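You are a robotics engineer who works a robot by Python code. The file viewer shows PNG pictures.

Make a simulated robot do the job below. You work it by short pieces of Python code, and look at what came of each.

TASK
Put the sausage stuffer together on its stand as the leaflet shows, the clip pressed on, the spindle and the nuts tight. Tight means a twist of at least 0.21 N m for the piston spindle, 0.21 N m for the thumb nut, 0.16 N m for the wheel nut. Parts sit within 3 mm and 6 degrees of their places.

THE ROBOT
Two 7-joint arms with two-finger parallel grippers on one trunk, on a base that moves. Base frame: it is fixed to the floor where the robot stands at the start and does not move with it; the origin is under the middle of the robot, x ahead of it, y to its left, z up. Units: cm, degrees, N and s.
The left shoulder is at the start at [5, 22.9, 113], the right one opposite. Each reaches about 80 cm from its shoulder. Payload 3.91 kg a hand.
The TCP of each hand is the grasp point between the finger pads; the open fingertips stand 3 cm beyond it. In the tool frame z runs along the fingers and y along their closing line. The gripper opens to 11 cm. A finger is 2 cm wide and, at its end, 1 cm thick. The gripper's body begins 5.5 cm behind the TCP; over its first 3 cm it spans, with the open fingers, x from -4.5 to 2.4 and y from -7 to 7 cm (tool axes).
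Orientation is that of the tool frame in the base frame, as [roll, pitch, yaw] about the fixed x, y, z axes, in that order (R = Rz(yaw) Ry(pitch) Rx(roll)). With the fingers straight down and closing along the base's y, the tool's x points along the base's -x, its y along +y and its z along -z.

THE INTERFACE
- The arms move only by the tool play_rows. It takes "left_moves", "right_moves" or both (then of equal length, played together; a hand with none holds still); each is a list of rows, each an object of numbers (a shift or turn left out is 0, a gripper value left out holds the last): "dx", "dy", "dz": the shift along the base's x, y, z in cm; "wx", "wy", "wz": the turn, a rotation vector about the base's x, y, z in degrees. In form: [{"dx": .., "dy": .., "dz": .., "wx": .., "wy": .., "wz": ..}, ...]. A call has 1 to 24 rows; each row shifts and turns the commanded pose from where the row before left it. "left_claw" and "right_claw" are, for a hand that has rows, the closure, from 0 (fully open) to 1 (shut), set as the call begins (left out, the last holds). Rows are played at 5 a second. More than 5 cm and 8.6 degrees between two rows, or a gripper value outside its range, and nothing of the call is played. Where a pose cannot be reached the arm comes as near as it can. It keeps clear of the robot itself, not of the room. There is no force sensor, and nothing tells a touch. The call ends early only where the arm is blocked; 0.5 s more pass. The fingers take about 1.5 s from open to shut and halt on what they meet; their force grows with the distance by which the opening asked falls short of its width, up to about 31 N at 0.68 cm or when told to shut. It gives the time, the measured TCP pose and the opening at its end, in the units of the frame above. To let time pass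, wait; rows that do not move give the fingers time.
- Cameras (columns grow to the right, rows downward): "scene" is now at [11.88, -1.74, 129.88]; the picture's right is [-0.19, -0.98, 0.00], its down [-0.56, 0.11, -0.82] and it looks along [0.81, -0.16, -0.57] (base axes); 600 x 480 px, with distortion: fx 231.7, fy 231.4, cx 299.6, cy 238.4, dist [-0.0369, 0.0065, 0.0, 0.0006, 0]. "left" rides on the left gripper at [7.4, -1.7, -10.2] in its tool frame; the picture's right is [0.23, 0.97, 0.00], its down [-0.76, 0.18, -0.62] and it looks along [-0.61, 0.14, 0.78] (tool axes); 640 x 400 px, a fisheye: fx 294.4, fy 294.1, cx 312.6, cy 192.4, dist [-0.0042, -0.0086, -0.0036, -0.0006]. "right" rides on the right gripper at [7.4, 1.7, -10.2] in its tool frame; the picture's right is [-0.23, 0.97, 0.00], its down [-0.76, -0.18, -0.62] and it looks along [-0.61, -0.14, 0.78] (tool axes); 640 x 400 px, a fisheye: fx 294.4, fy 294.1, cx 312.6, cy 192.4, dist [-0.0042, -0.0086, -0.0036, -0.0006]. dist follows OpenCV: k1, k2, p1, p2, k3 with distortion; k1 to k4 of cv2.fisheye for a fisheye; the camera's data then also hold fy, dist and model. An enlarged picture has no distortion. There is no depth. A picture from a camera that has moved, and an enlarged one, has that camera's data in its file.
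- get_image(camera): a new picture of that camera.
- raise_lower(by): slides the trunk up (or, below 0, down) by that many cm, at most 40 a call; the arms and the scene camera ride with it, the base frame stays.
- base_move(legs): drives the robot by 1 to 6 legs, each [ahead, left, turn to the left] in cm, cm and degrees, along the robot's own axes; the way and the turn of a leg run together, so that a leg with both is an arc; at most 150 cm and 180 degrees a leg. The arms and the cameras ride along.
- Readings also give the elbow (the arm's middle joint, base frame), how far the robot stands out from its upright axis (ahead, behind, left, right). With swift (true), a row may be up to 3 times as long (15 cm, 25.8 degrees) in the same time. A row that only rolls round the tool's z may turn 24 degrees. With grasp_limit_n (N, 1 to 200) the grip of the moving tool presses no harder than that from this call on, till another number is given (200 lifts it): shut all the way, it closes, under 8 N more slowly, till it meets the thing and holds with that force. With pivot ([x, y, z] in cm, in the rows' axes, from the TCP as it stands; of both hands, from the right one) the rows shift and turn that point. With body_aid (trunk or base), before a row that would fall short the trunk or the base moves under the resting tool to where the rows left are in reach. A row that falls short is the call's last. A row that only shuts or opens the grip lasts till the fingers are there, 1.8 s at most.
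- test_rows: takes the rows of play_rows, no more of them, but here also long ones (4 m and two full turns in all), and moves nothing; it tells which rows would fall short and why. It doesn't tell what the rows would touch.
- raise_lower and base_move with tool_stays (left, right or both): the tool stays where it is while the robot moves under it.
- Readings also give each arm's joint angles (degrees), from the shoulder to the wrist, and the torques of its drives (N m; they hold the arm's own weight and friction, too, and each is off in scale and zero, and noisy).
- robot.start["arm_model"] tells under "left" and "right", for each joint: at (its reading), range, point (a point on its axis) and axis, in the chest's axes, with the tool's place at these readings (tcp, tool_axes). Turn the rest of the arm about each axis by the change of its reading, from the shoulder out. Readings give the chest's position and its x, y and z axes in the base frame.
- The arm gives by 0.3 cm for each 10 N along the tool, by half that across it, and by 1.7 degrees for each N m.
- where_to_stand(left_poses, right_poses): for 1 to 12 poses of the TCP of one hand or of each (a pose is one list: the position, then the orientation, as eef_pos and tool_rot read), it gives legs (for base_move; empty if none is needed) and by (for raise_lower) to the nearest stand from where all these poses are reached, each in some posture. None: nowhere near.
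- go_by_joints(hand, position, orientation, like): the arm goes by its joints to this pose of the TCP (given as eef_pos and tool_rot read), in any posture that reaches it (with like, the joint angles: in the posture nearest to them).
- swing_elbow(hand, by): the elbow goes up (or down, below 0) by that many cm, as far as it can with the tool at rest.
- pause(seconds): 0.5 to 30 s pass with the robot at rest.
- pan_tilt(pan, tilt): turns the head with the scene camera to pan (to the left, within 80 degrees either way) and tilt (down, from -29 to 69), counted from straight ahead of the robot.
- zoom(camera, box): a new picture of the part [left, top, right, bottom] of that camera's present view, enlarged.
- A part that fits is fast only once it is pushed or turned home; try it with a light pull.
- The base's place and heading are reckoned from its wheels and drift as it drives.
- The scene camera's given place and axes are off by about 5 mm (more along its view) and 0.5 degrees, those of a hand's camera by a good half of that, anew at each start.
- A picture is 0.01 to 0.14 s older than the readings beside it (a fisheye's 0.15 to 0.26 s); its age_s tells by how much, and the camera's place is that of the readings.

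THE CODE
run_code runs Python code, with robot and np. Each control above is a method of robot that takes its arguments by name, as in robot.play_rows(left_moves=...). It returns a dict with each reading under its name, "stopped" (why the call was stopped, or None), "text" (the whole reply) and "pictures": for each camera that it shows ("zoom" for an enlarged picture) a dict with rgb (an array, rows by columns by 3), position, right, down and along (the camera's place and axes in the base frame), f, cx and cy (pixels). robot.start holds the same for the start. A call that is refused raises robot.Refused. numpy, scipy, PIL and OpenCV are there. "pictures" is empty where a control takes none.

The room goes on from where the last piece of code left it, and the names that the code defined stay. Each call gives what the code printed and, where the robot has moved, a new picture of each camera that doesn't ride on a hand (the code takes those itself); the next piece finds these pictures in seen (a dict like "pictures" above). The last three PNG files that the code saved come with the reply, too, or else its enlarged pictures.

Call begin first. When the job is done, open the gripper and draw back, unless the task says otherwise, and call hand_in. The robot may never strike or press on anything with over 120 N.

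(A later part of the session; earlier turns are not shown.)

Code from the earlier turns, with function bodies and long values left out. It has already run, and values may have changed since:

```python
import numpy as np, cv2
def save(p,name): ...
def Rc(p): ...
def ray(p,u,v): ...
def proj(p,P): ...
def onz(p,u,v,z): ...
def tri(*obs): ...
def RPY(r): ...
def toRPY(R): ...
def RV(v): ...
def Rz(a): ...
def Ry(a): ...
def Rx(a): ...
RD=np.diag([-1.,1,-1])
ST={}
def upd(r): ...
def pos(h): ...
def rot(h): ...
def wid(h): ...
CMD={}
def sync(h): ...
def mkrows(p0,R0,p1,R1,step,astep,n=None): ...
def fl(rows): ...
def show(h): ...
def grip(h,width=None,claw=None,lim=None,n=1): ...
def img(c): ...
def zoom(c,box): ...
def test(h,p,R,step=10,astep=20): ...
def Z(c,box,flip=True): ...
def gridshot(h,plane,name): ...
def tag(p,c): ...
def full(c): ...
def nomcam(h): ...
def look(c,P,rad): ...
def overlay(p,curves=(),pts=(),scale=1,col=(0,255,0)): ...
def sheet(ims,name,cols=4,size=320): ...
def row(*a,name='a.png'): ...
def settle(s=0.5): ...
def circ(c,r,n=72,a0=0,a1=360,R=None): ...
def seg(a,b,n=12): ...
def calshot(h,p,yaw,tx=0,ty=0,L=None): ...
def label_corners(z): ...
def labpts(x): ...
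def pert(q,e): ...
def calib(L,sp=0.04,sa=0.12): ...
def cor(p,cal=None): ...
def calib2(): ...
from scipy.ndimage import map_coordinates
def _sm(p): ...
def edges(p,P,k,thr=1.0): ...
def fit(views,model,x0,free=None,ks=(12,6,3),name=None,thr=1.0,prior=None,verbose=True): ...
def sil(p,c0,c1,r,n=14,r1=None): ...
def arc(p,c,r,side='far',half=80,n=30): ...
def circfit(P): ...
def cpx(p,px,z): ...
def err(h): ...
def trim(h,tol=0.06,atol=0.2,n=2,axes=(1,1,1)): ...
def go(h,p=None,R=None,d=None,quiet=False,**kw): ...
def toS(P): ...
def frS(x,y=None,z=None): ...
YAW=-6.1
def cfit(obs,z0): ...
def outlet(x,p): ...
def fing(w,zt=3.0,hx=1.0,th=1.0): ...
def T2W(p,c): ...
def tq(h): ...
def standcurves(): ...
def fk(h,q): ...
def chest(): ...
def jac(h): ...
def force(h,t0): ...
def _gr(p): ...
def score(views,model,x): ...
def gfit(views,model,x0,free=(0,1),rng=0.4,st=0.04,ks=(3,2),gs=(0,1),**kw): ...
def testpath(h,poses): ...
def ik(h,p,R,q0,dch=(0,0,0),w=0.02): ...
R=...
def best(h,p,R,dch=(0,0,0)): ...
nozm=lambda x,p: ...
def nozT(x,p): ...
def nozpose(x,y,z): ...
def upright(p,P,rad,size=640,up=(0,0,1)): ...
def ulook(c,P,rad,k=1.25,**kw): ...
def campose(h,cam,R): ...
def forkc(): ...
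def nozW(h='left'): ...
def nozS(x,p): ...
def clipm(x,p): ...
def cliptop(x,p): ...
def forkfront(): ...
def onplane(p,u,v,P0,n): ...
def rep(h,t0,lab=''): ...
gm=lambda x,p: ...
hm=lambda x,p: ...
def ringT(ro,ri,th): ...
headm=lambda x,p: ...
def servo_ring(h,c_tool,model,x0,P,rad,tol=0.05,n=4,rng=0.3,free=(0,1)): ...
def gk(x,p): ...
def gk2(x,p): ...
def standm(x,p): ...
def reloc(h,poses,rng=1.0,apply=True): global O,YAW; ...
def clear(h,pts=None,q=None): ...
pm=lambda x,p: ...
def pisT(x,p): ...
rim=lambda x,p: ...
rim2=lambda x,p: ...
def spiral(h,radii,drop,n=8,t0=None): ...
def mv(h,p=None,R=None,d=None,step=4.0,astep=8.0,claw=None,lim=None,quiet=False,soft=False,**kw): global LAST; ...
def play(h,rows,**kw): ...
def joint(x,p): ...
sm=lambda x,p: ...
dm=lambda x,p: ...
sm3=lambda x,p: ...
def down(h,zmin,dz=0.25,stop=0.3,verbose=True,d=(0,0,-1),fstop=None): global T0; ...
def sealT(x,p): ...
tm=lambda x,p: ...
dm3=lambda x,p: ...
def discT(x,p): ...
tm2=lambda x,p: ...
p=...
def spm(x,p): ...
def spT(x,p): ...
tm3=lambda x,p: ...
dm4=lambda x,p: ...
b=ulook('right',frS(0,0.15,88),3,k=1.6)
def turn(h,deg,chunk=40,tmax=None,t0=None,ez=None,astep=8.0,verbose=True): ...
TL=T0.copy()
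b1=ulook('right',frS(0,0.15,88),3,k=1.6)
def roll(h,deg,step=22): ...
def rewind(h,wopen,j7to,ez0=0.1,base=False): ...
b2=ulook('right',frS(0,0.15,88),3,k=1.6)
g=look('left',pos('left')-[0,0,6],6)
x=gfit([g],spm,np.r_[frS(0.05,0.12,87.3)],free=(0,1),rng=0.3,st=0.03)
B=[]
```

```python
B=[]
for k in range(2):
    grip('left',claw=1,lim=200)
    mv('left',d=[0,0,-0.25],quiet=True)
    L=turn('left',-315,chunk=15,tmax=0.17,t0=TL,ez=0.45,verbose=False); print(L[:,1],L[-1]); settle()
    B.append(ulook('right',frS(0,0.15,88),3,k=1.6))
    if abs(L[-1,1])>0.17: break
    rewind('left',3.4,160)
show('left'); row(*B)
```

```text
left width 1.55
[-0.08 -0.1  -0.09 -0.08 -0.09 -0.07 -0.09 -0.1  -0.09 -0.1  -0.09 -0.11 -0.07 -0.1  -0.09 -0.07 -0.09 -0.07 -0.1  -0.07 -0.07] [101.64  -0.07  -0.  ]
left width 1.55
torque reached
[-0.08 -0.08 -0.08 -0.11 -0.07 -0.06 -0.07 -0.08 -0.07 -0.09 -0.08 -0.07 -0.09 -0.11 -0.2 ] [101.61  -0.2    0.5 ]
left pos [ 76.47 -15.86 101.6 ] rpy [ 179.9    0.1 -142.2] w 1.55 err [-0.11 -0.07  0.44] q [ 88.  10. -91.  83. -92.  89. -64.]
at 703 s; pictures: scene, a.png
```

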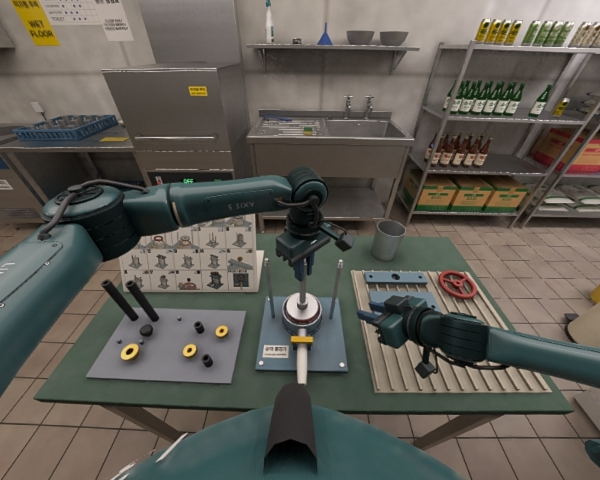

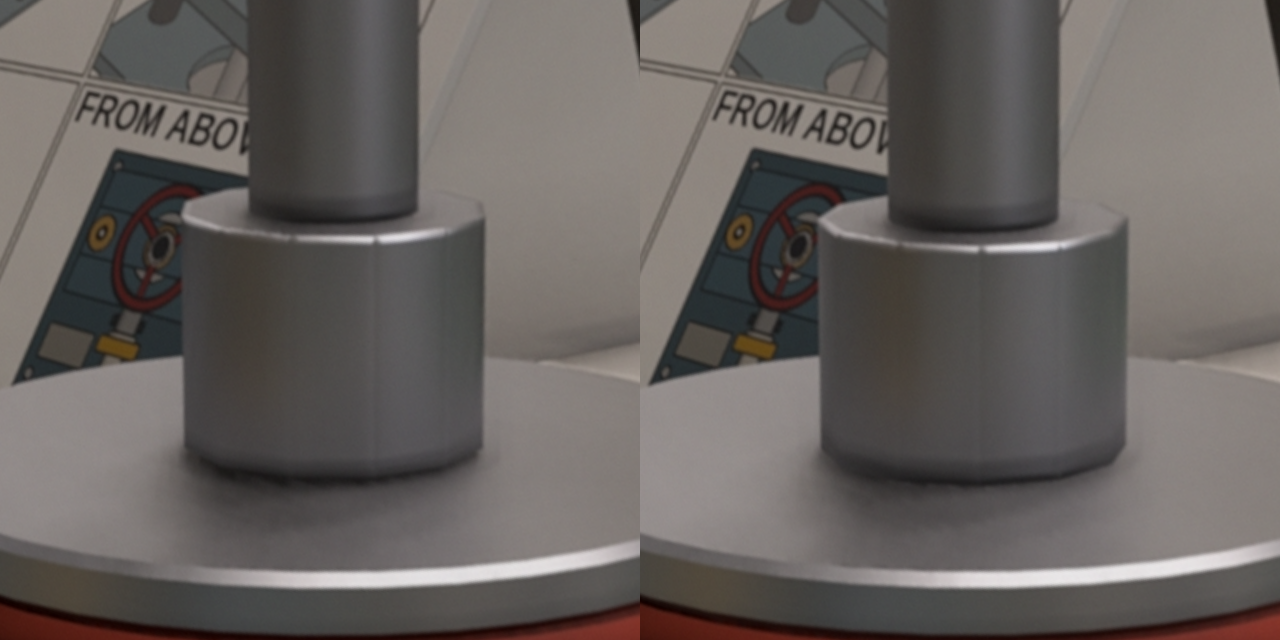

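```python
mv('left',d=[0,0,-0.45],quiet=True,step=0.25); rep('left',TL)
L=turn('left',-45,chunk=3,tmax=0.385,t0=TL); 
T=[]
for i in range(4): settle(); T.append(tq('left')[6])
print(T); b=ulook('right',frS(0,0.15,87),5,k=1.5); row(b)
```

```text
z 101.60 e [-0.12 -0.07  0.89] w [ 0.06 -0.08  0.4 ] F [ 2.3 -2.  15.1] wid 1.55
  -3 j7  -67 z 101.69 e [-0.17 -0.06  0.98] w [ 0.03 -0.22  0.6 ] F [ 1. -2. 16.] t7 -0.25
  -6 j7  -70 z 101.69 e [-0.17 -0.06  0.98] w [ 0.1  -0.17  0.6 ] F [-1. -1. 15.] t7 -0.27
  -9 j7  -73 z 101.68 e [-0.17 -0.06  0.97] w [ 0.1  -0.18  0.4 ] F [-0. -2. 14.] t7 -0.29
 -12 j7  -76 z 101.68 e [-0.17 -0.05  0.97] w [-0.09 -0.04  0.8 ] F [-0. -1. 14.] t7 -0.28
 -15 j7  -79 z 101.66 e [-0.18 -0.05  0.95] w [-0.15 -0.17  0.7 ] F [-1.  0. 16.] t7 -0.20
 -18 j7  -82 z 101.68 e [-0.15 -0.03  0.97] w [-0.16 -0.16  0.4 ] F [-0. -1. 14.] t7 -0.24
 -21 j7  -85 z 101.66 e [-0.14 -0.03  0.95] w [-0.07 -0.12  0.6 ] F [-0. -1. 14.] t7 -0.19
 -24 j7  -89 z 101.64 e [-0.13 -0.02  0.93] w [ 0.02 -0.1   0.1 ] F [-2. -0. 14.] t7 -0.19
 -27 j7  -91 z 101.43 e [-0.03  0.01  0.72] w [-0.06 -0.21  0.6 ] F [ 0. -2. 13.] t7 -0.12
 -30 j7  -94 z 101.41 e [-0.03  0.01  0.7 ] w [-0.06 -0.31  0.7 ] F [ 1. -1. 12.] t7 -0.18
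 -33 j7  -97 z 101.40 e [-0.04  0.01  0.69] w [-0.08 -0.31  0.3 ] F [-0. -1. 12.] t7 -0.26
 -36 j7 -100 z 101.39 e [-0.06  0.03  0.68] w [-0.09 -0.3   0.8 ] F [ 0. -2. 12.] t7 -0.25
 -39 j7 -103 z 101.48 e [-0.27  0.12  0.77] w [-0.11 -0.3   0.5 ] F [-2. -0. 11.] t7 -0.21
 -42 j7 -106 z 101.47 e [-0.27  0.1   0.76] w [-0.13 -0.39  0.7 ] F [-0.  1. 11.] t7 -0.29
 -45 j7 -109 z 101.47 e [-0.26  0.07  0.76] w [-0.16 -0.48  0.5 ] F [-1.  0. 11.] t7 -0.28
[np.float64(-0.25), np.float64(-0.22), np.float64(-0.2), np.float64(-0.2)]
at 713 s; pictures: scene, a.png
```

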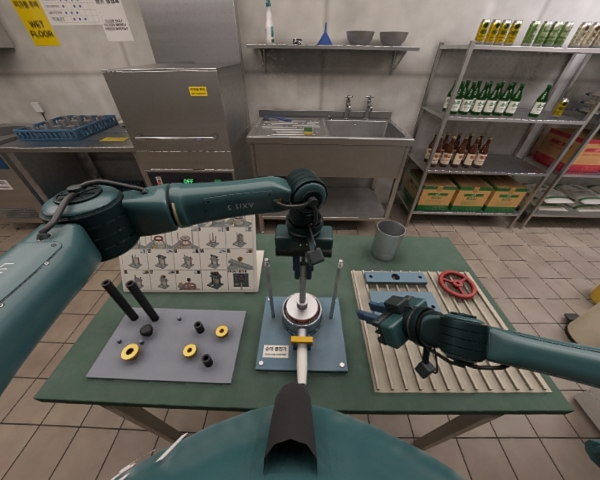

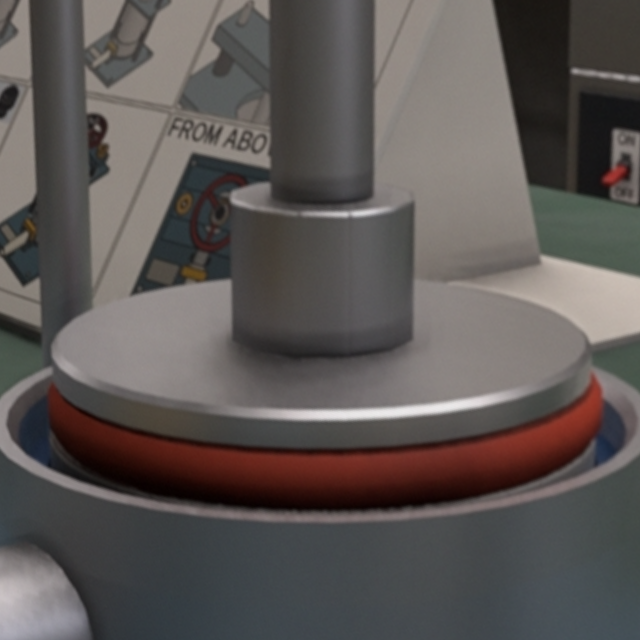

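```python
e=err('left')[0]; mv('left',d=[0,0,e[2]-0.1],R=Rz(0.5)@CMD['left'][1],quiet=True)
grip('left',6)
mv('left',d=[0,0,7.5],step=1.5,quiet=True); mv('left',R=Rz(YAW+130)@RD); settle()
g=look('left',frS(0,0,87),5.6)
def colm(x,p):
    o=[]; v=p['position']-x[:3]; a0=np.degrees(np.arctan2(v[1],v[0]))
    for k in range(12):
        a=x[3]+30*k
        if abs((a-a0+180)%360-180)<115:
            n=Rz(a)@[1,0,0]; t=Rz(a)@[0,1,0]; o.append(seg(x[:3]+n*x[4]-t*0.27,x[:3]+n*x[4]+t*0.27,6))
    return o
gc=look('left',frS(0,0.1,88.6),2.5)
bestx=max(((score([gc],colm,np.r_[frS(a,b,88.6),c,1.4]),a,b,c) for a in np.arange(-0.2,0.31,0.03) for b in np.arange(-0.2,0.31,0.03) for c in range(0,30,3)))
xcol=fit([gc],colm,np.r_[frS(bestx[1],bestx[2],88.6),bestx[3],1.4],free=(0,1,3,4),ks=(4,3,2)); print(toS(xcol[:3]),'flat normal',xcol[3]-YAW)
row(g,overlay(gc,colm(xcol,gc)))
CA=np.array([xcol[0],xcol[1],88.2])
def colpose(az,back=0,th=42):
    R=Rz(YAW+az)@Ry(-th)@RD; return CA-(2.2+back)*R[:,2],R
t=testpath('right',[colpose(22,8),colpose(20,0),colpose(0,0),colpose(-10,0)])
```

```text
left width 5.99
left pos [ 76.56 -15.74 109.09] rpy [179.7   0.1 -56. ] w 5.99 err [-0.02  0.05  0.22] q [ 98.  10. -89.  82. -83.  94.  21.]
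Traceback (most recent call last):
  File "code118", line 14, in <module>
    xcol=fit([gc],colm,np.r_[frS(bestx[1],bestx[2],88.6),bestx[3],1.4],free=(0,1,3,4),ks=(4,3,2)); print(toS(xcol[:3]),'flat normal',xcol[3]-YAW)
ValueError: could not broadcast input array from shape (21,) into shape (26,)
at 722 s; pictures: scene, 1061_zoom.png, 1062_zoom.png
```

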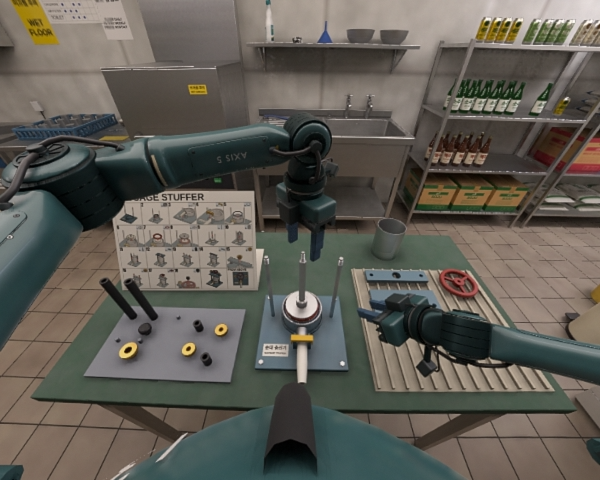

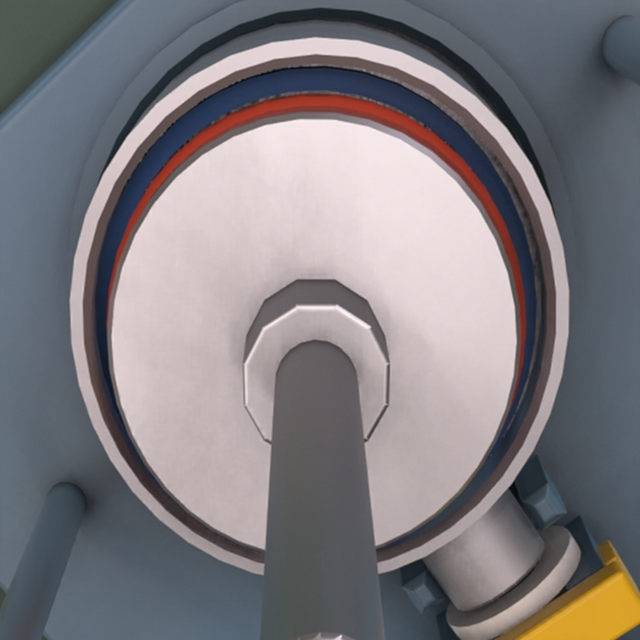

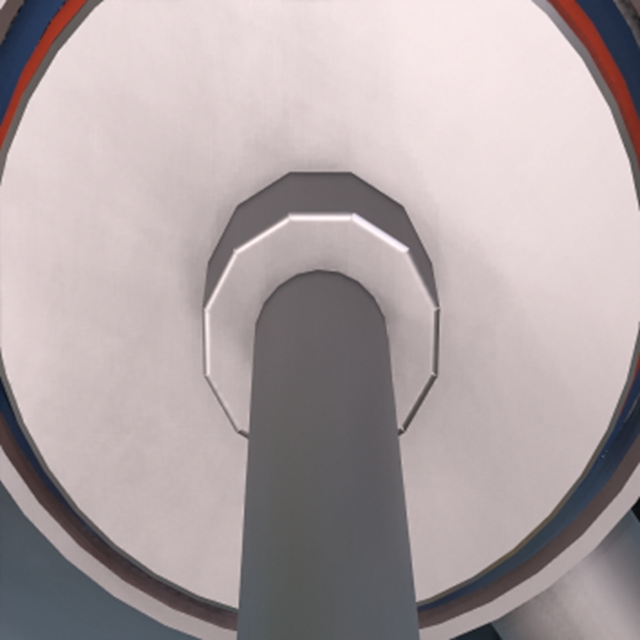

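```python
def colm(x,p):
    o=[]; v=p['position']-x[:3]; a0=np.degrees(np.arctan2(v[1],v[0])); k0=int(round((a0-x[3])/30))
    for k in range(k0-3,k0+4):
        a=x[3]+30*k; n=Rz(a)@[1,0,0]; t=Rz(a)@[0,1,0]; o.append(seg(x[:3]+n*x[4]-t*0.27,x[:3]+n*x[4]+t*0.27,6))
    return o
def colangle(gc,zt=88.6,r=1.4,c0=None,rng=0.25):
    c0=frS(0.05,0.05,zt) if c0 is None else np.array([c0[0],c0[1],zt])
    G=np.arange(-rng,rng+.01,0.04)
    bx=max(((score([gc],colm,np.r_[c0+[a,b,0],c,r]),a,b,c) for a in G for b in G for c in range(0,30,3)))
    return fit([gc],colm,np.r_[c0+[bx[1],bx[2],0],bx[3],r],free=(0,1,3,4),ks=(4,3,2))
xcol=colangle(gc); print(toS(xcol[:3]),'flat normal',(xcol[3]-YAW)%30)
row(overlay(gc,colm(xcol,gc)))
CA=np.array([xcol[0],xcol[1],88.2])
def colpose(az,back=0,th=42):
    R=Rz(YAW+az)@Ry(-th)@RD; return CA-(2.2+back)*R[:,2],R
t=testpath('right',[colpose(22,8),colpose(20,0),colpose(0,0),colpose(-10,0)])
for az in (20,0,-10):
    b=best('right',*colpose(az)); print(az,b)
```

```text
fit [ 76.431 -15.625  88.6     5.979   1.413] inliers 10/42 med 0.11
[-0.02  0.29 88.6 ] flat normal 12.088594447454724
4 every row is in reach
20 (32.12141042769365, array([ 34.23,  22.74, -64.2 , 111.88,   9.24, -77.16,  51.11]), array([ 49.19, -45.26,  98.08]))
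0 (23.99775449391936, array([ 48.32,  18.07, -80.91, 107.31,   8.96, -91.  ,  81.99]), array([ 54.88, -43.19, 102.03]))
-10 (23.172506395031775, array([  86.03,    6.33, -120.11,  103.35, -140.83,   82.3 ,  -55.24]), array([ 63.58, -37.91, 118.65]))
at 722 s; pictures: scene, a.png
```

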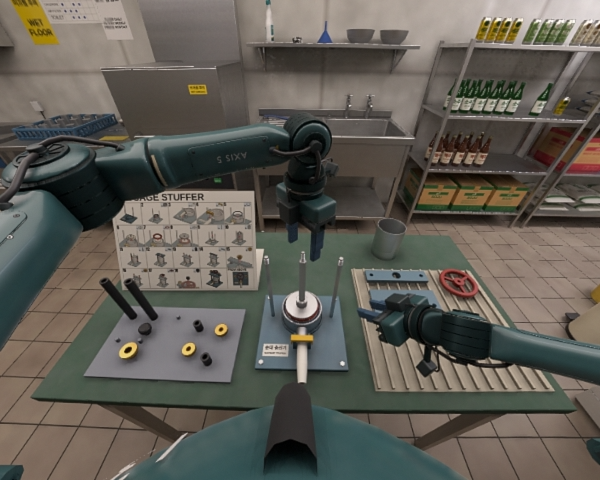

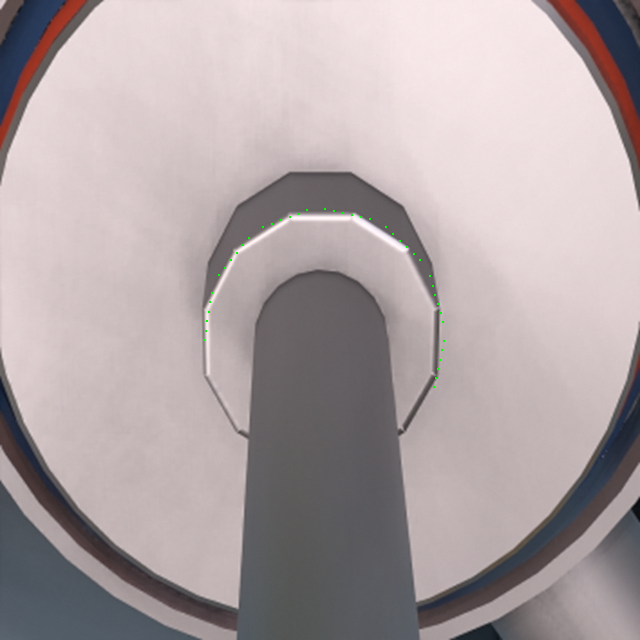

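```python
def polyang(p,px,z,n=12):
    P=np.array([onz(p,u%640,v,z) for u,v in px]); c=circfit(P); a=np.arctan2(P[:,1]-c[1],P[:,0]-c[0])
    return c,(np.degrees(np.angle(np.exp(1j*n*a).mean()))/n+180/n)%(360/n)
c,an=polyang(gc,[(288,214),(353,213),(408,249),(439,309),(438,374),(204,309),(204,374),(232,250)],88.6); print(c,toS(c[:3]),an,(an-YAW)%30)
xcol=fit([gc],colm,np.r_[c[:3],an,1.41],free=(0,1,3,4),ks=(3,2)); print((xcol[3]-YAW)%30)
CA=np.array([c[0],c[1],88.2]); AZ=(xcol[3]-YAW)%30
GC0,G0=gc,g
grip('right',4.6)
p,R=colpose(AZ,9); mv('right',frS(-13,-12,96),Rz(YAW+28)@Ry(-45)@RD,step=2)
mv('right',p,R,step=2)
go('right',colpose(AZ,4)[0],R,step=1.5); settle()
b=look('right',CA,5)
x=gfit([b],lambda x,p:sil(p,[x[0],x[1],86.9],[x[0],x[1],88.4],1.45,8)+sil(p,[x[0],x[1],89.2],[x[0],x[1],92],0.805,12),CA,rng=0.3,st=0.03); print(x-CA)
row(overlay(b,[circ([x[0],x[1],88.6],1.45,36)]+[T2W(b,c) for c in fing(wid('right'))]),ulook('scene',frS(-4,-3,95),14))
```

```text
[ 76.44 -15.58  88.6    1.46] [-0.02  0.33 88.6 ] 17.258148491665864 23.367814424121757
fit [ 76.438 -15.595  88.6    16.954   1.403] inliers 26/42 med 0.08
23.06336041351323
right width 4.55
!! ['t: 723.6', 'right hand out of reach, approached as far as the arm can: row 4 (row 4: joint 4, 5 at its end (1 is at the shoulder); short by 0.7 cm and 1.0 degrees)', "right joints allow a turn about the tool's z of: [360.0, -40.0]"]
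right pos [ 63.95 -27.71  95.4 ] rpy [-179.7   46.6 -156.1] w 4.55 err [ 1.73 -1.25 -0.6 ] q [  26.   61.  -60.  144. -164.   62. -128.]
Traceback (most recent call last):
  File "code120", line 9, in <module>
    p,R=colpose(AZ,9); mv('right',frS(-13,-12,96),Rz(YAW+28)@Ry(-45)@RD,step=2)
                       ~~^^^^^^^^^^^^^^^^^^^^^^^^^^^^^^^^^^^^^^^^^^^^^^^^^^^^^^
  File "code94", line 16, in mv
    if not soft: raise Exception('move fell short')
                 ^^^^^^^^^^^^^^^^^^^^^^^^^^^^^^^^^^
Exception: move fell short
at 724 s; pictures: scene
```

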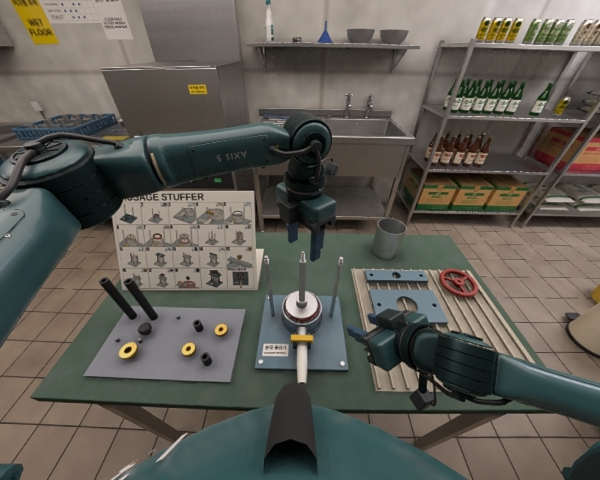

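```python
for az,bk in ((23,8),(23,0),(0,0)):
    for q0 in ([86,20,-120,110,-140,70,-60],[40,20,-64,110,10,-70,60]):
        q,e,m,el=ik('right',*colpose(az,bk),np.array(q0,float)); print(az,bk,q.round(0),round(e,2),round(m),el.round(0))
print(ST['right_elbow'])
t=testpath('right',[(frS(-9,-9,96),Rz(YAW+23)@Ry(-25)@RD),(frS(-8,-4,95),Rz(YAW+23)@Ry(-30)@RD),colpose(23,7),colpose(23,0),colpose(0,0)])
```

```text
23 8 [  79.   32. -106.  129. -154.   74.  -92.] 0.0 10 [ 58. -51. 116.]
23 8 [ 58.  34. -85. 129.  22. -81.  71.] 0.0 15 [ 54. -51. 108.]
23 0 [  72.   27. -105.  112. -158.   65.  -96.] 0.0 6 [ 59. -48. 112.]
23 0 [ 43.  27. -73. 112.  14. -73.  57.] 0.0 32 [ 52. -47. 101.]
0 0 [  84.   12. -119.  107. -148.   78.  -64.] 0.0 16 [ 63. -41. 118.]
0 0 [ 47.  18. -80. 107.   8. -91.  81.] 0.0 24 [ 55. -43. 102.]
[38.24, -60.04, 107.51]
5 every row is in reach
at 724 s; pictures: scene
```

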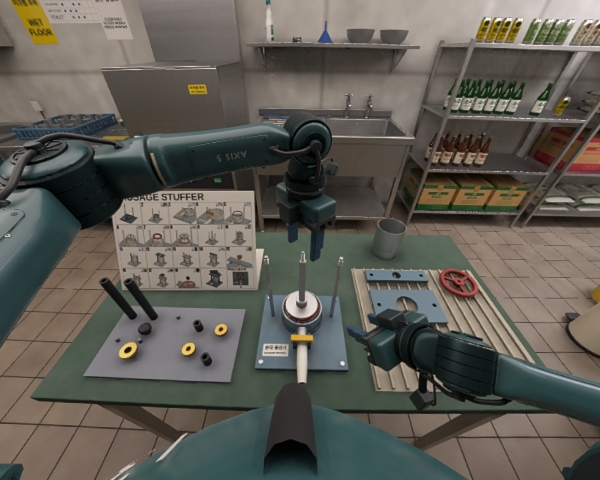

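```python
mv('right',frS(-10,-9,96),Rz(YAW+23)@Ry(-25)@RD,step=2)
r=upd(robot.swing_elbow(hand='right',by=12))
mv('right',frS(-9,-4,95),Rz(YAW+23)@Ry(-30)@RD,step=2)
p,R=colpose(AZ,7); mv('right',p,R,step=2)
go('right',colpose(AZ,4)[0],R,step=1.5); settle()
b=look('right',CA,5)
csm=lambda x,p:sil(p,[x[0],x[1],86.9],[x[0],x[1],88.4],1.43,8)+sil(p,[x[0],x[1],89.2],[x[0],x[1],91],0.805,12)
x=gfit([b],csm,CA,rng=0.4,st=0.03); print(x-CA)
row(overlay(b,[circ([x[0],x[1],88.6],1.45,36)]+[T2W(b,c) for c in fing(wid('right'))]),ulook('scene',frS(-4,-3,95),14))
```

```text
right pos [ 65.51 -23.9   95.98] rpy [-180.    24.8 -162.9] w 4.55 err [-0.01 -0.1  -0.02] q [  41.   39.  -59.  134. -141.   96. -128.]
right pos [ 67.16 -19.1   94.83] rpy [-180.    29.8 -162.9] w 4.55 err [ 0.11 -0.17 -0.17] q [  72.   35.  -95.  130. -141.   80. -103.]
right pos [ 70.69 -17.4   95.18] rpy [ 179.8   42.  -163.2] w 4.55 err [ 0.14 -0.02  0.14] q [  69.   33.  -97.  126. -156.   76. -100.]
right [ 72.52 -16.79  92.74] err [ 0.05  0.   -0.07] [ 0.    0.   -0.15] w 4.55 q [  68.   31.  -98.  120. -158.   72. -101.]
fit [ 76.873 -15.559  88.2  ] inliers 15/40 med 0.16
[0.43 0.02 0.  ]
at 730 s; pictures: scene, a.png
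```

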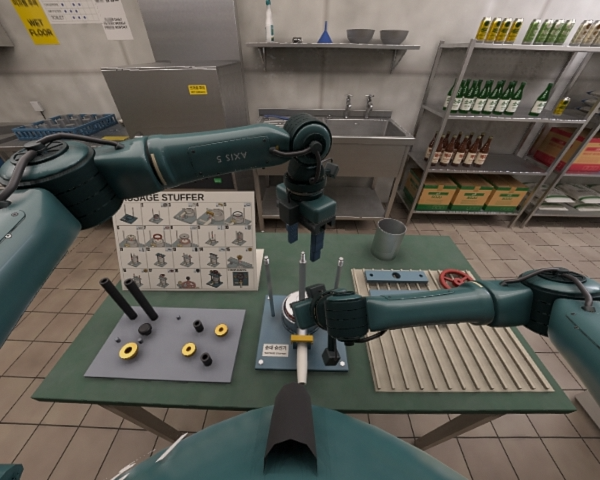

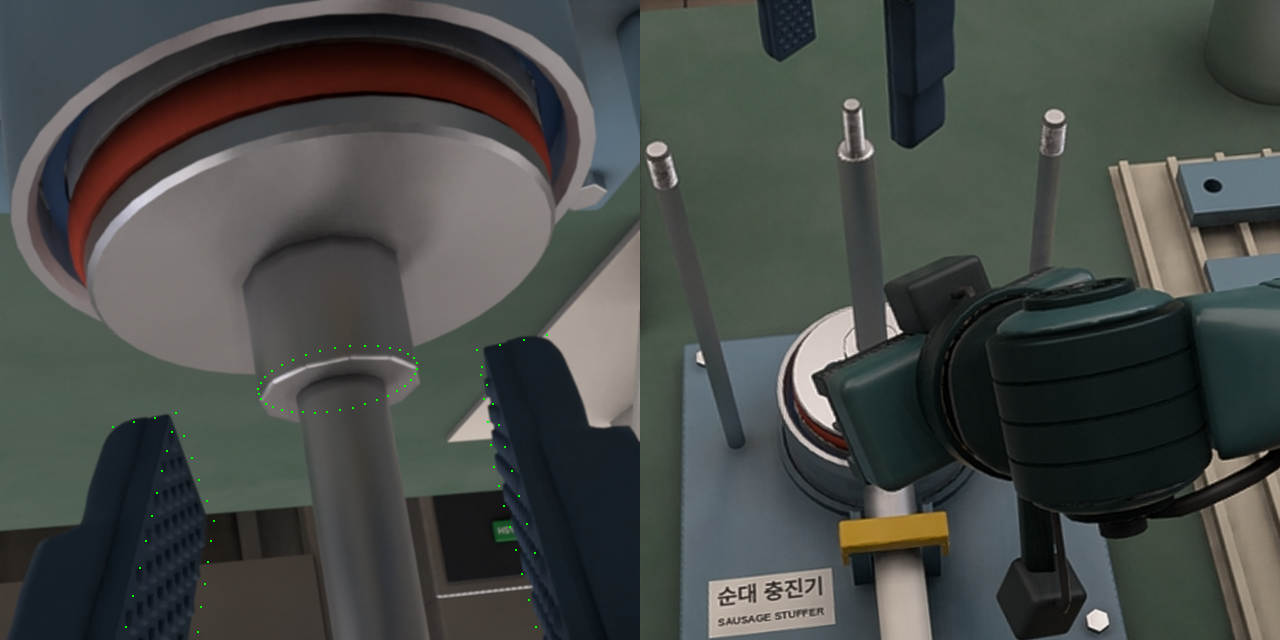

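```python
x0=cfit([(b,[(88,283),(380,131),(554,207),(200,370),(480,310),(200,175)])],86.75); print(x0)
dmm=lambda x,p:[arc(p,x[:3],4.12,'near',140,70)]+sil(p,x[:3]+[0,0,0.2],x[:3]+[0,0,1.8],1.43,8)
xd=gfit([b],dmm,[76.47,-15.7,86.75],free=(0,1,2),gs=(1,2),rng=0.3,st=0.03,ks=(6,3,2)); print(toS(xd))
xt=fit([b],lambda y,p:[arc(p,xd+[0,0,y[0]],1.43,'near',70,20)],[2.0],ks=(6,3))
row(overlay(b,dmm(xd,b)+[circ(xd+[0,0,xt[0]],1.43,36)]))
```

```text
[ 60.19 -19.06  95.44   0.08]
fit [ 76.239 -15.659  86.804] inliers 44/86 med 0.18
[-0.21  0.23 86.8 ]
fit [2.018] inliers 1/20 med 0.00
at 730 s; pictures: a.png
```

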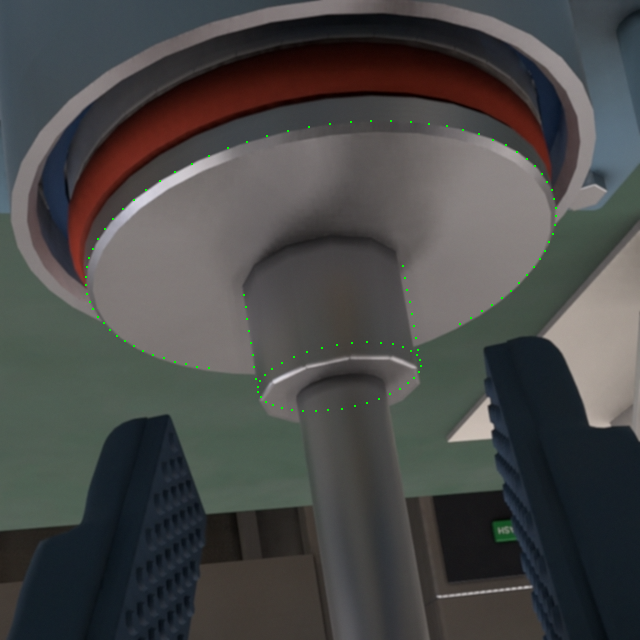

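```python
CA=np.array([76.45,-15.62,88.35])
go('right',colpose(AZ,0)[0],R,step=0.8); settle()
b=look('right',CA,4)
x=gfit([b],csm,CA,rng=0.3,st=0.03,prior=[20,20,1]); print('in tool',(x-b['Ph'])@b['Rh'])
row(overlay(b,csm(x,b)),look('left',frS(-2,-1,90),9))
```

```text
right [ 75.   -16.04  89.86] err [-0.04  0.01 -0.12] [ 0.    0.   -0.05] w 4.55 q [  66.   28.  -99.  112. -159.   66. -102.]
fit [ 76.415 -15.59   88.35 ] inliers 24/40 med 0.30
in tool [-0.11  0.01  2.1 ]
at 733 s; pictures: scene, a.png
```

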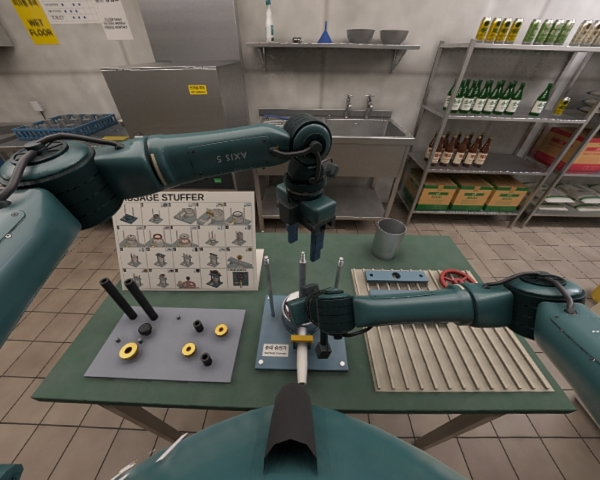

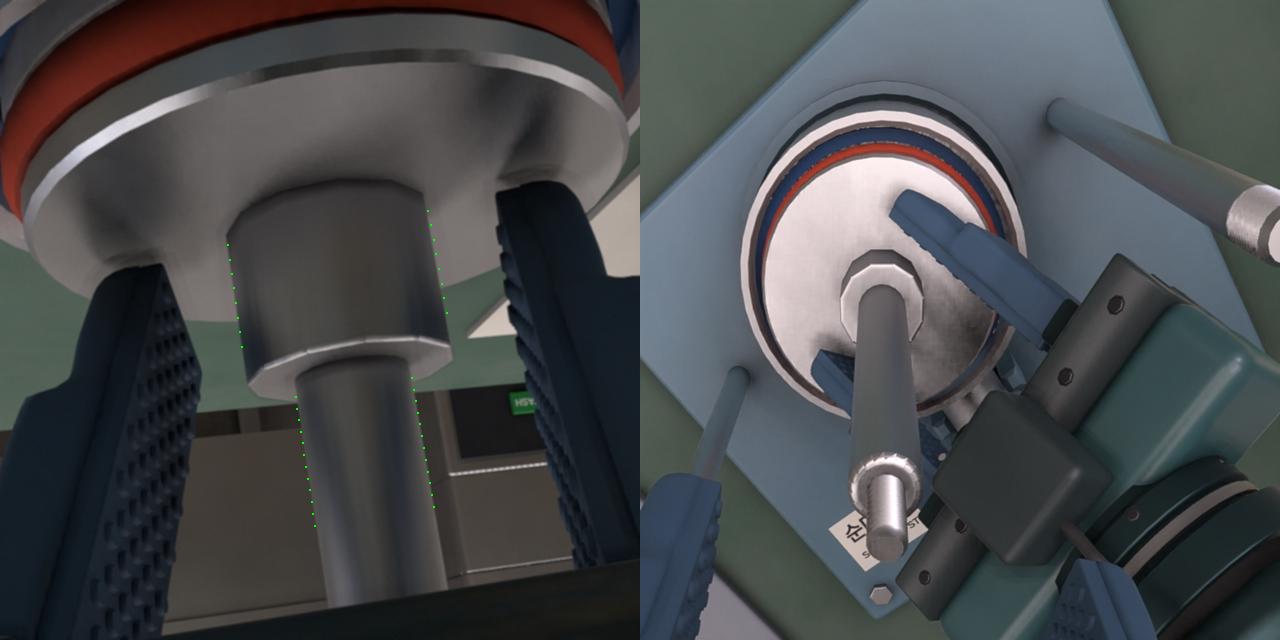

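```python
mv('right',d=[0,0,0.2],quiet=True)
def avgt(h,n=4):
    T=[]
    for i in range(n): settle(); T.append(tq(h))
    return np.mean(T,0)
TR=avgt('right'); print(TR)
GA=look('left',frS(0,0.2,87),5)
grip('right',claw=1,lim=200); rep('right',TR)
mv('right',d=[0,0,-0.55],step=0.2,quiet=True); rep('right',TR); T1=avgt('right'); print(T1)
GB=look('left',frS(0,0.2,87),5)
def orbit(h,c,deg):
    p,R=CMD[h]; c=np.array([c[0],c[1],0]); mv(h,Rz(deg)@(p-c)+c,Rz(deg)@R,quiet=True)
AX=(CMD['right'][0]+CMD['right'][1]@[0,0,2.2])
for i in range(5):
    orbit('right',AX,-2); T=avgt('right',2); print(-2*(i+1),'t7 %.3f net %.2f'%(T[6],(T[6]-T1[6])/0.743),end=' '); rep('right',TR)
    if (T[6]-T1[6])/0.743>0.4: break
GC=look('left',frS(0,0.2,87),5); row(GB,GC)
```

```text
[17.21 -0.06  7.64  3.2  -0.62  0.05 -0.03]
right width 2.8
 z 90.01 e [-0.11 -0.06 -0.17] w [ 0.    0.   -0.05] F [ 0.1 -1.3  0.5] wid 2.8
 z 89.99 e [-0.12 -0.06  0.36] w [ 0.12 -0.38  0.15] F [ 0.2 -2.2 13.6] wid 2.8
[11.65  0.13  3.81  1.8   0.24 -0.04 -0.03]
-2 t7 0.280 net 0.41  z 89.98 e [-0.2  -0.    0.35] w [-0.01 -0.52  0.41] F [ 0.6 -2.8 12.1] wid 2.8
at 741 s; pictures: scene, a.png
```

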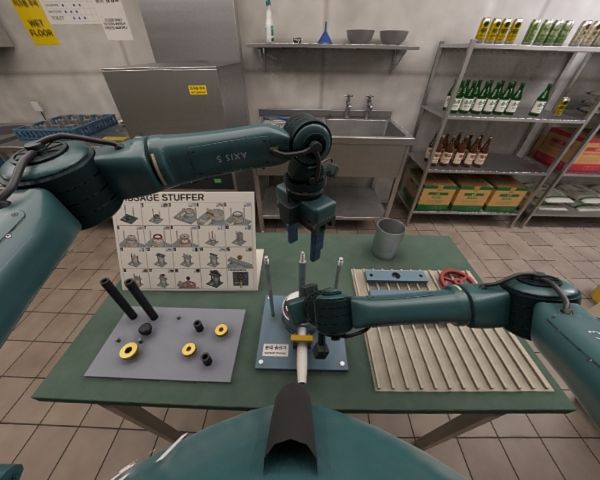

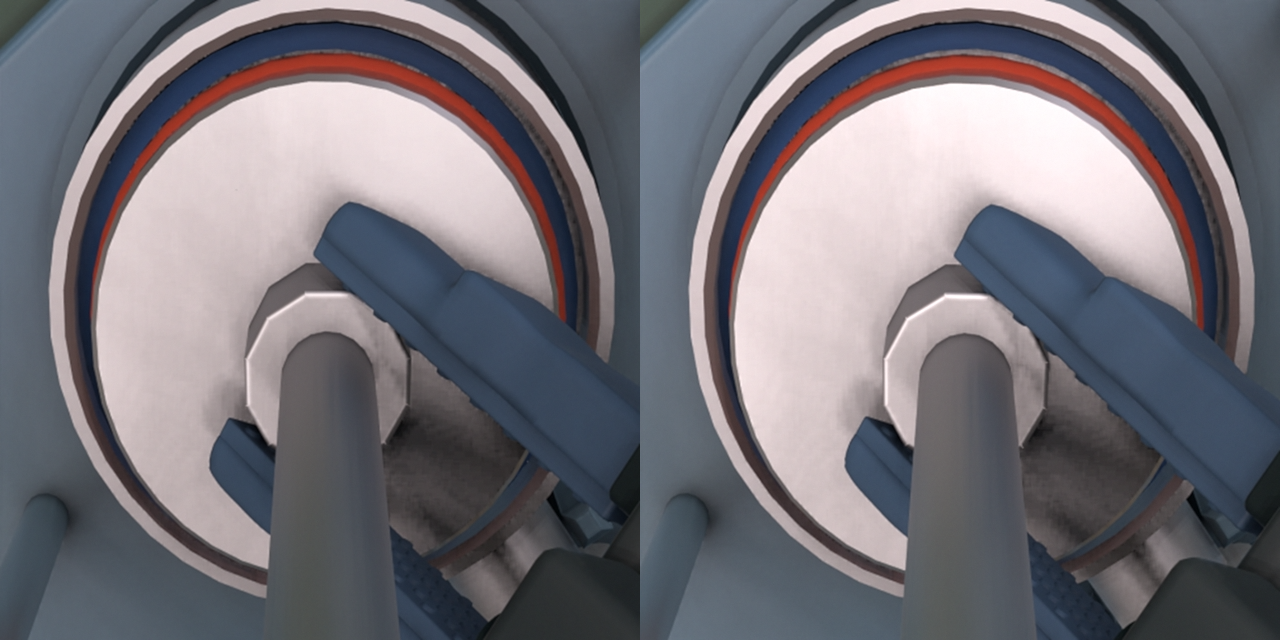

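```python
GS=[GC]
for i in range(4):
    orbit('right',AX,-2); T=avgt('right',2); print(-2*(i+2),'t7 %.3f net %.2f'%(T[6],(T[6]-T1[6])/0.743),end=' '); rep('right',TR)
    GS.append(look('left',frS(0,0.2,87),5))
    if (T[6]-T1[6])/0.743>0.55: break
def polar(p,c,r0,r1,nr=24,a0=0,a1=360,da=0.25):
    A=np.radians(np.arange(a0,a1,da)); Rr=np.linspace(r0,r1,nr)
    P=np.stack([np.outer(Rr,np.cos(A)),np.outer(Rr,np.sin(A)),np.zeros((nr,len(A)))],-1)+c
    q=proj(p,P.reshape(-1,3)); g=p['rgb'].astype(float)
    return np.stack([map_coordinates(g[...,k],[q[:,1],q[:,0]],order=1).reshape(nr,len(A)) for k in range(3)],-1)
xd=gfit([GB],lambda x,p:[circ(x[:3],4.12,60,-30+YAW,110+YAW)],frS(0,0.25,86.8),free=(0,1),rng=0.3,st=0.03)
ims=[polar(p,xd,1.8,4.6,140,-70,70,0.125) for p in (GB,GS[-1])]
def hp(a):
    g=a.mean(-1).astype(np.float32); return np.clip(128+12*(cv2.GaussianBlur(g,(0,0),2)-cv2.GaussianBlur(g,(0,0),14)),0,255)
save(np.vstack([np.repeat(hp(a)[...,None],3,2) for a in ims]+ims).astype(np.uint8),'b.png'); row(GB,GS[-1])
```

```text
-4 t7 0.240 net 0.36  z 89.98 e [-0.18 -0.01  0.35] w [ 0.09 -0.7   0.88] F [ 1.  -1.  12.3] wid 2.8
-6 t7 0.355 net 0.51  z 89.88 e [0.04 0.06 0.25] w [ 0.1  -0.49  0.85] F [ 1.  -2.  11.7] wid 2.8
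-8 t7 0.375 net 0.54  z 89.97 e [ 0.03 -0.16  0.34] w [ 0.04 -0.7   0.68] F [ 1.6 -2.2 12.2] wid 2.8
-10 t7 0.320 net 0.46  z 89.88 e [0.04 0.07 0.25] w [ 0.03 -0.8   0.58] F [ 0.9 -2.7 11.6] wid 2.8
fit [ 76.456 -15.613  86.8  ] inliers 46/60 med 0.15
at 746 s; pictures: scene, b.png, a.png
```

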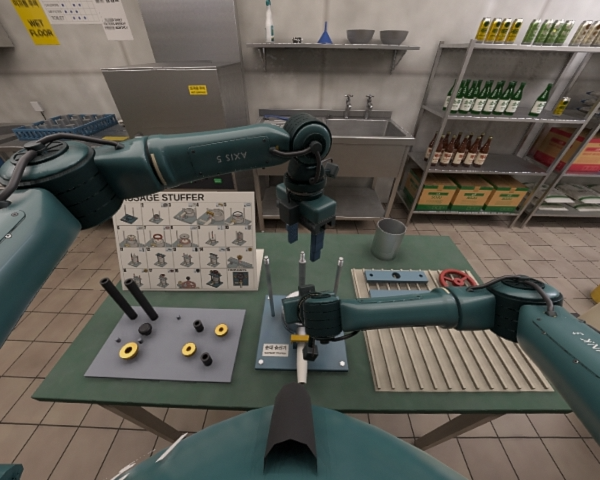

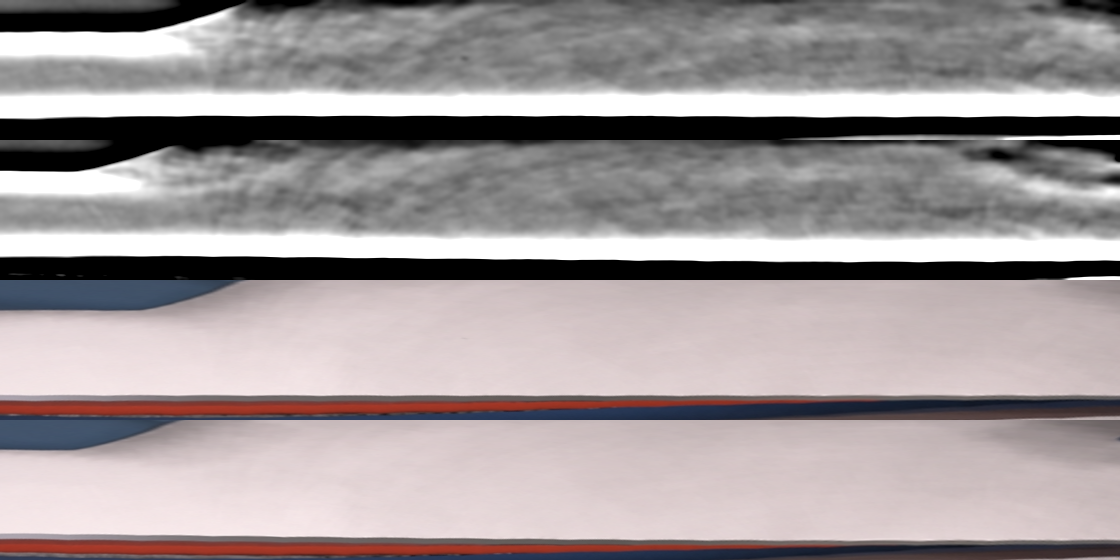

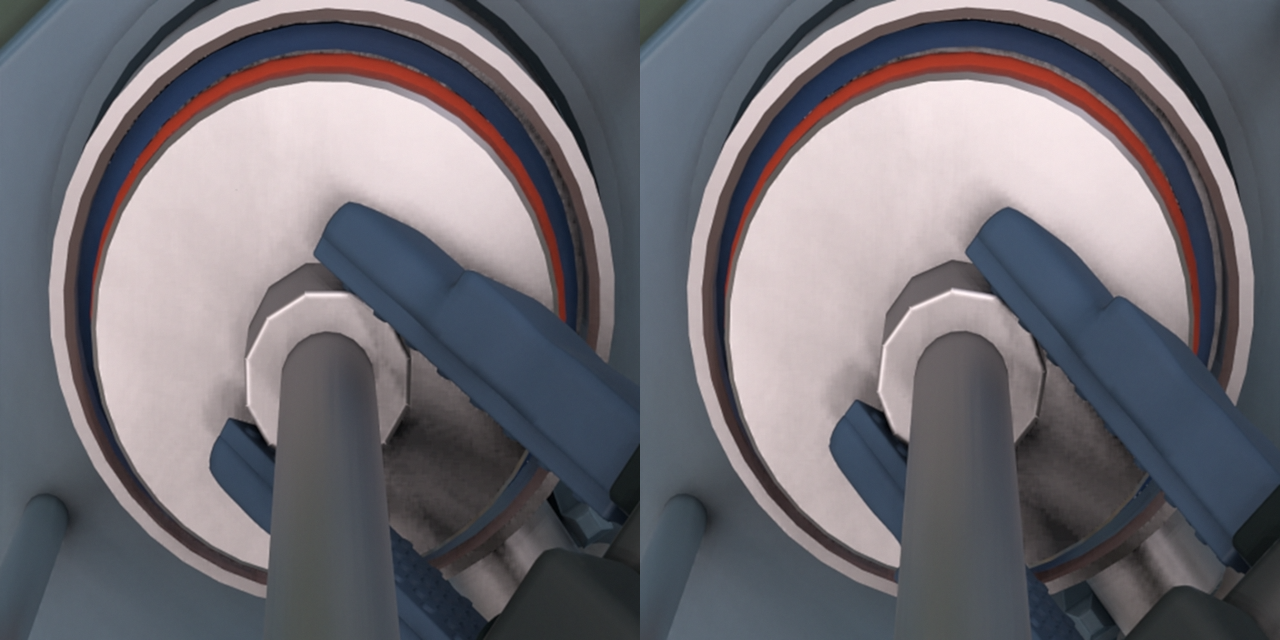

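```python
def discang(p0,p1):
    A=[]
    for p in (p0,p1):
        x=gfit([p],lambda x,p:[circ(x[:3],4.12,60,-30+YAW,110+YAW)],frS(0,0.25,86.8),free=(0,1),rng=0.3,st=0.03,verbose=False)
        A.append(hp(polar(p,x,2.0,3.3,70,-35,55,0.125))[8:-8]-128)
    S=range(-100,40); c=[np.corrcoef(A[0][:,120:-120].ravel(),np.roll(A[1],-s,1)[:,120:-120].ravel())[0,1] for s in S]
    return S[int(np.argmax(c))]*0.125,round(max(c),2)
print([discang(GB,p) for p in GS])
orbit('right',AX,0.6); mv('right',d=[0,0,0.4],quiet=True); rep('right',TR)
grip('right',4.8); settle()
R=CMD['right'][1]; mv('right',d=-6*R[:,2],step=1.2); settle()
gc2=look('left',frS(0,0.1,88.6),2.5); g2=look('left',frS(0,0,87),5.6)
print(discang(G0,g2))
row(g2,gc2)
```

```text
[(-0.75, np.float64(0.92)), (-0.375, np.float64(0.8)), (-0.625, np.float64(0.67)), (-0.625, np.float64(0.67)), (-0.625, np.float64(0.65))]
 z 89.89 e [ 0.06  0.07 -0.14] w [ 0.11 -0.29  0.21] F [0.6 1.2 3. ] wid 2.8
right width 4.8
right pos [ 71.1  -16.43  94.35] rpy [ 179.8   41.9 -172.4] w 4.8 err [ 0.09 -0.09 -0.14] q [  66.   27.  -95.  123. -158.   85.  -93.]
(-1.5, np.float64(0.63))
at 750 s; pictures: scene, a.png
```

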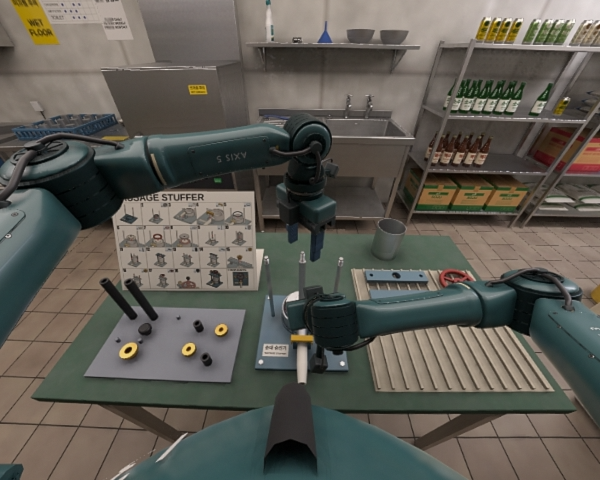

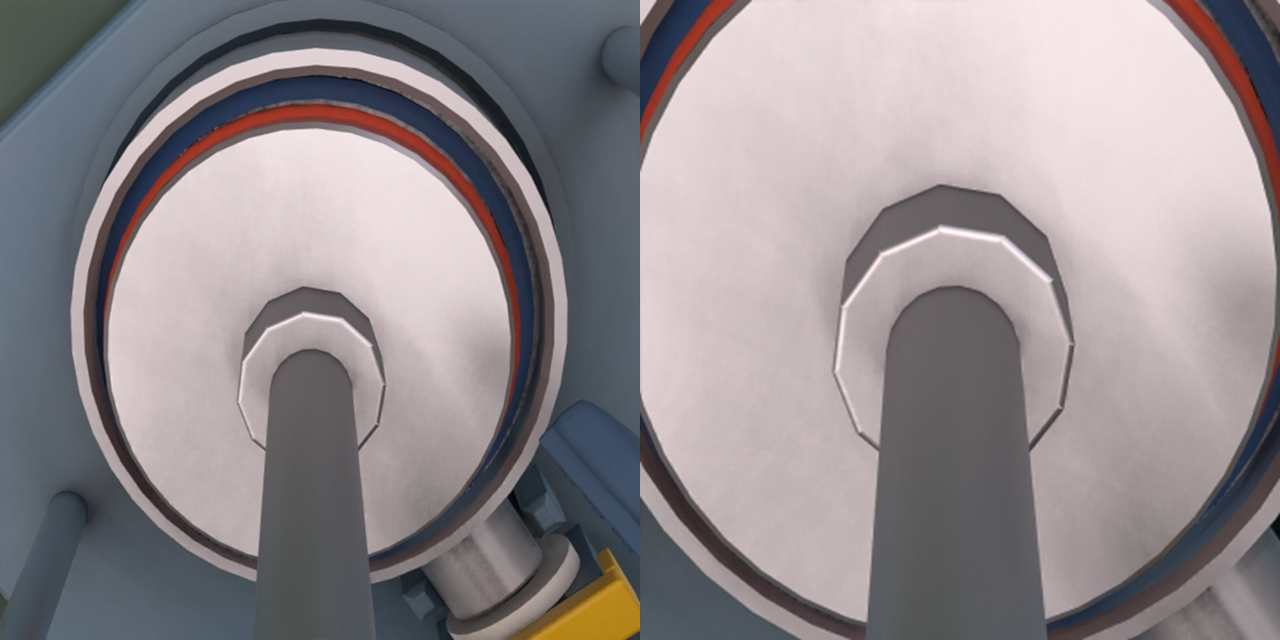

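```python
mv('right',frS(-9,-4,96),Rz(YAW+14)@Ry(-25)@RD,step=2)
mv('right',frS(-11,-18,102),Rz(YAW)@Ry(-15)@RD,step=3)
mv('left',frS(-4,14,110),Rz(YAW+60)@RD,step=3)
grip('right',11)
CP=np.array([99,-48.5,86])
mv('right',[76,-42,106],Rz(-12)@Ry(-15)@RD,step=3,quiet=True)
CV=[]
for p,R in (([90,-47,103],Rz(-12)@Ry(-20)@RD),([93,-47,105],Rz(-12)@Ry(-20)@Rz(-150)@RD)):
    testpath('right',[(p,R)]); mv('right',p,R,step=3); settle(); CV.append(look('right',CP,9))
row(*CV)
```

```text
right pos [ 67.06 -18.93  95.9 ] rpy [ 180.   25. -172.] w 4.8 err [ 0.01  0.   -0.1 ] q [  70.   31.  -89.  127. -134.   89.  -98.]
right pos [ 63.57 -32.65 101.8 ] rpy [-180.    14.8  174.2] w 4.8 err [-0.   -0.01 -0.2 ] q [  75.   58.  -78.  138. -110.   92. -102.]
left pos [ 74.03  -1.36 110.44] rpy [ 180.     0.  -126.2] w 5.99 err [0.09 0.21 0.44] q [ 97.  37. -84. 106. -82.  98. -51.]
right width 10.98
2 every row is in reach
right pos [ 90.   -46.95 102.84] rpy [-180.    19.8  168.3] w 10.98 err [ 0.    0.05 -0.16] q [  80.   42.  -75.   70. -111.   79. -146.]
4 every row is in reach
right pos [ 93.01 -46.98 104.95] rpy [169.5 -17.2  19.3] w 10.98 err [ 0.01  0.02 -0.05] q [  77.   33.  -61.   59. -120.   85.   -3.]
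at 765 s; pictures: scene, a.png
```

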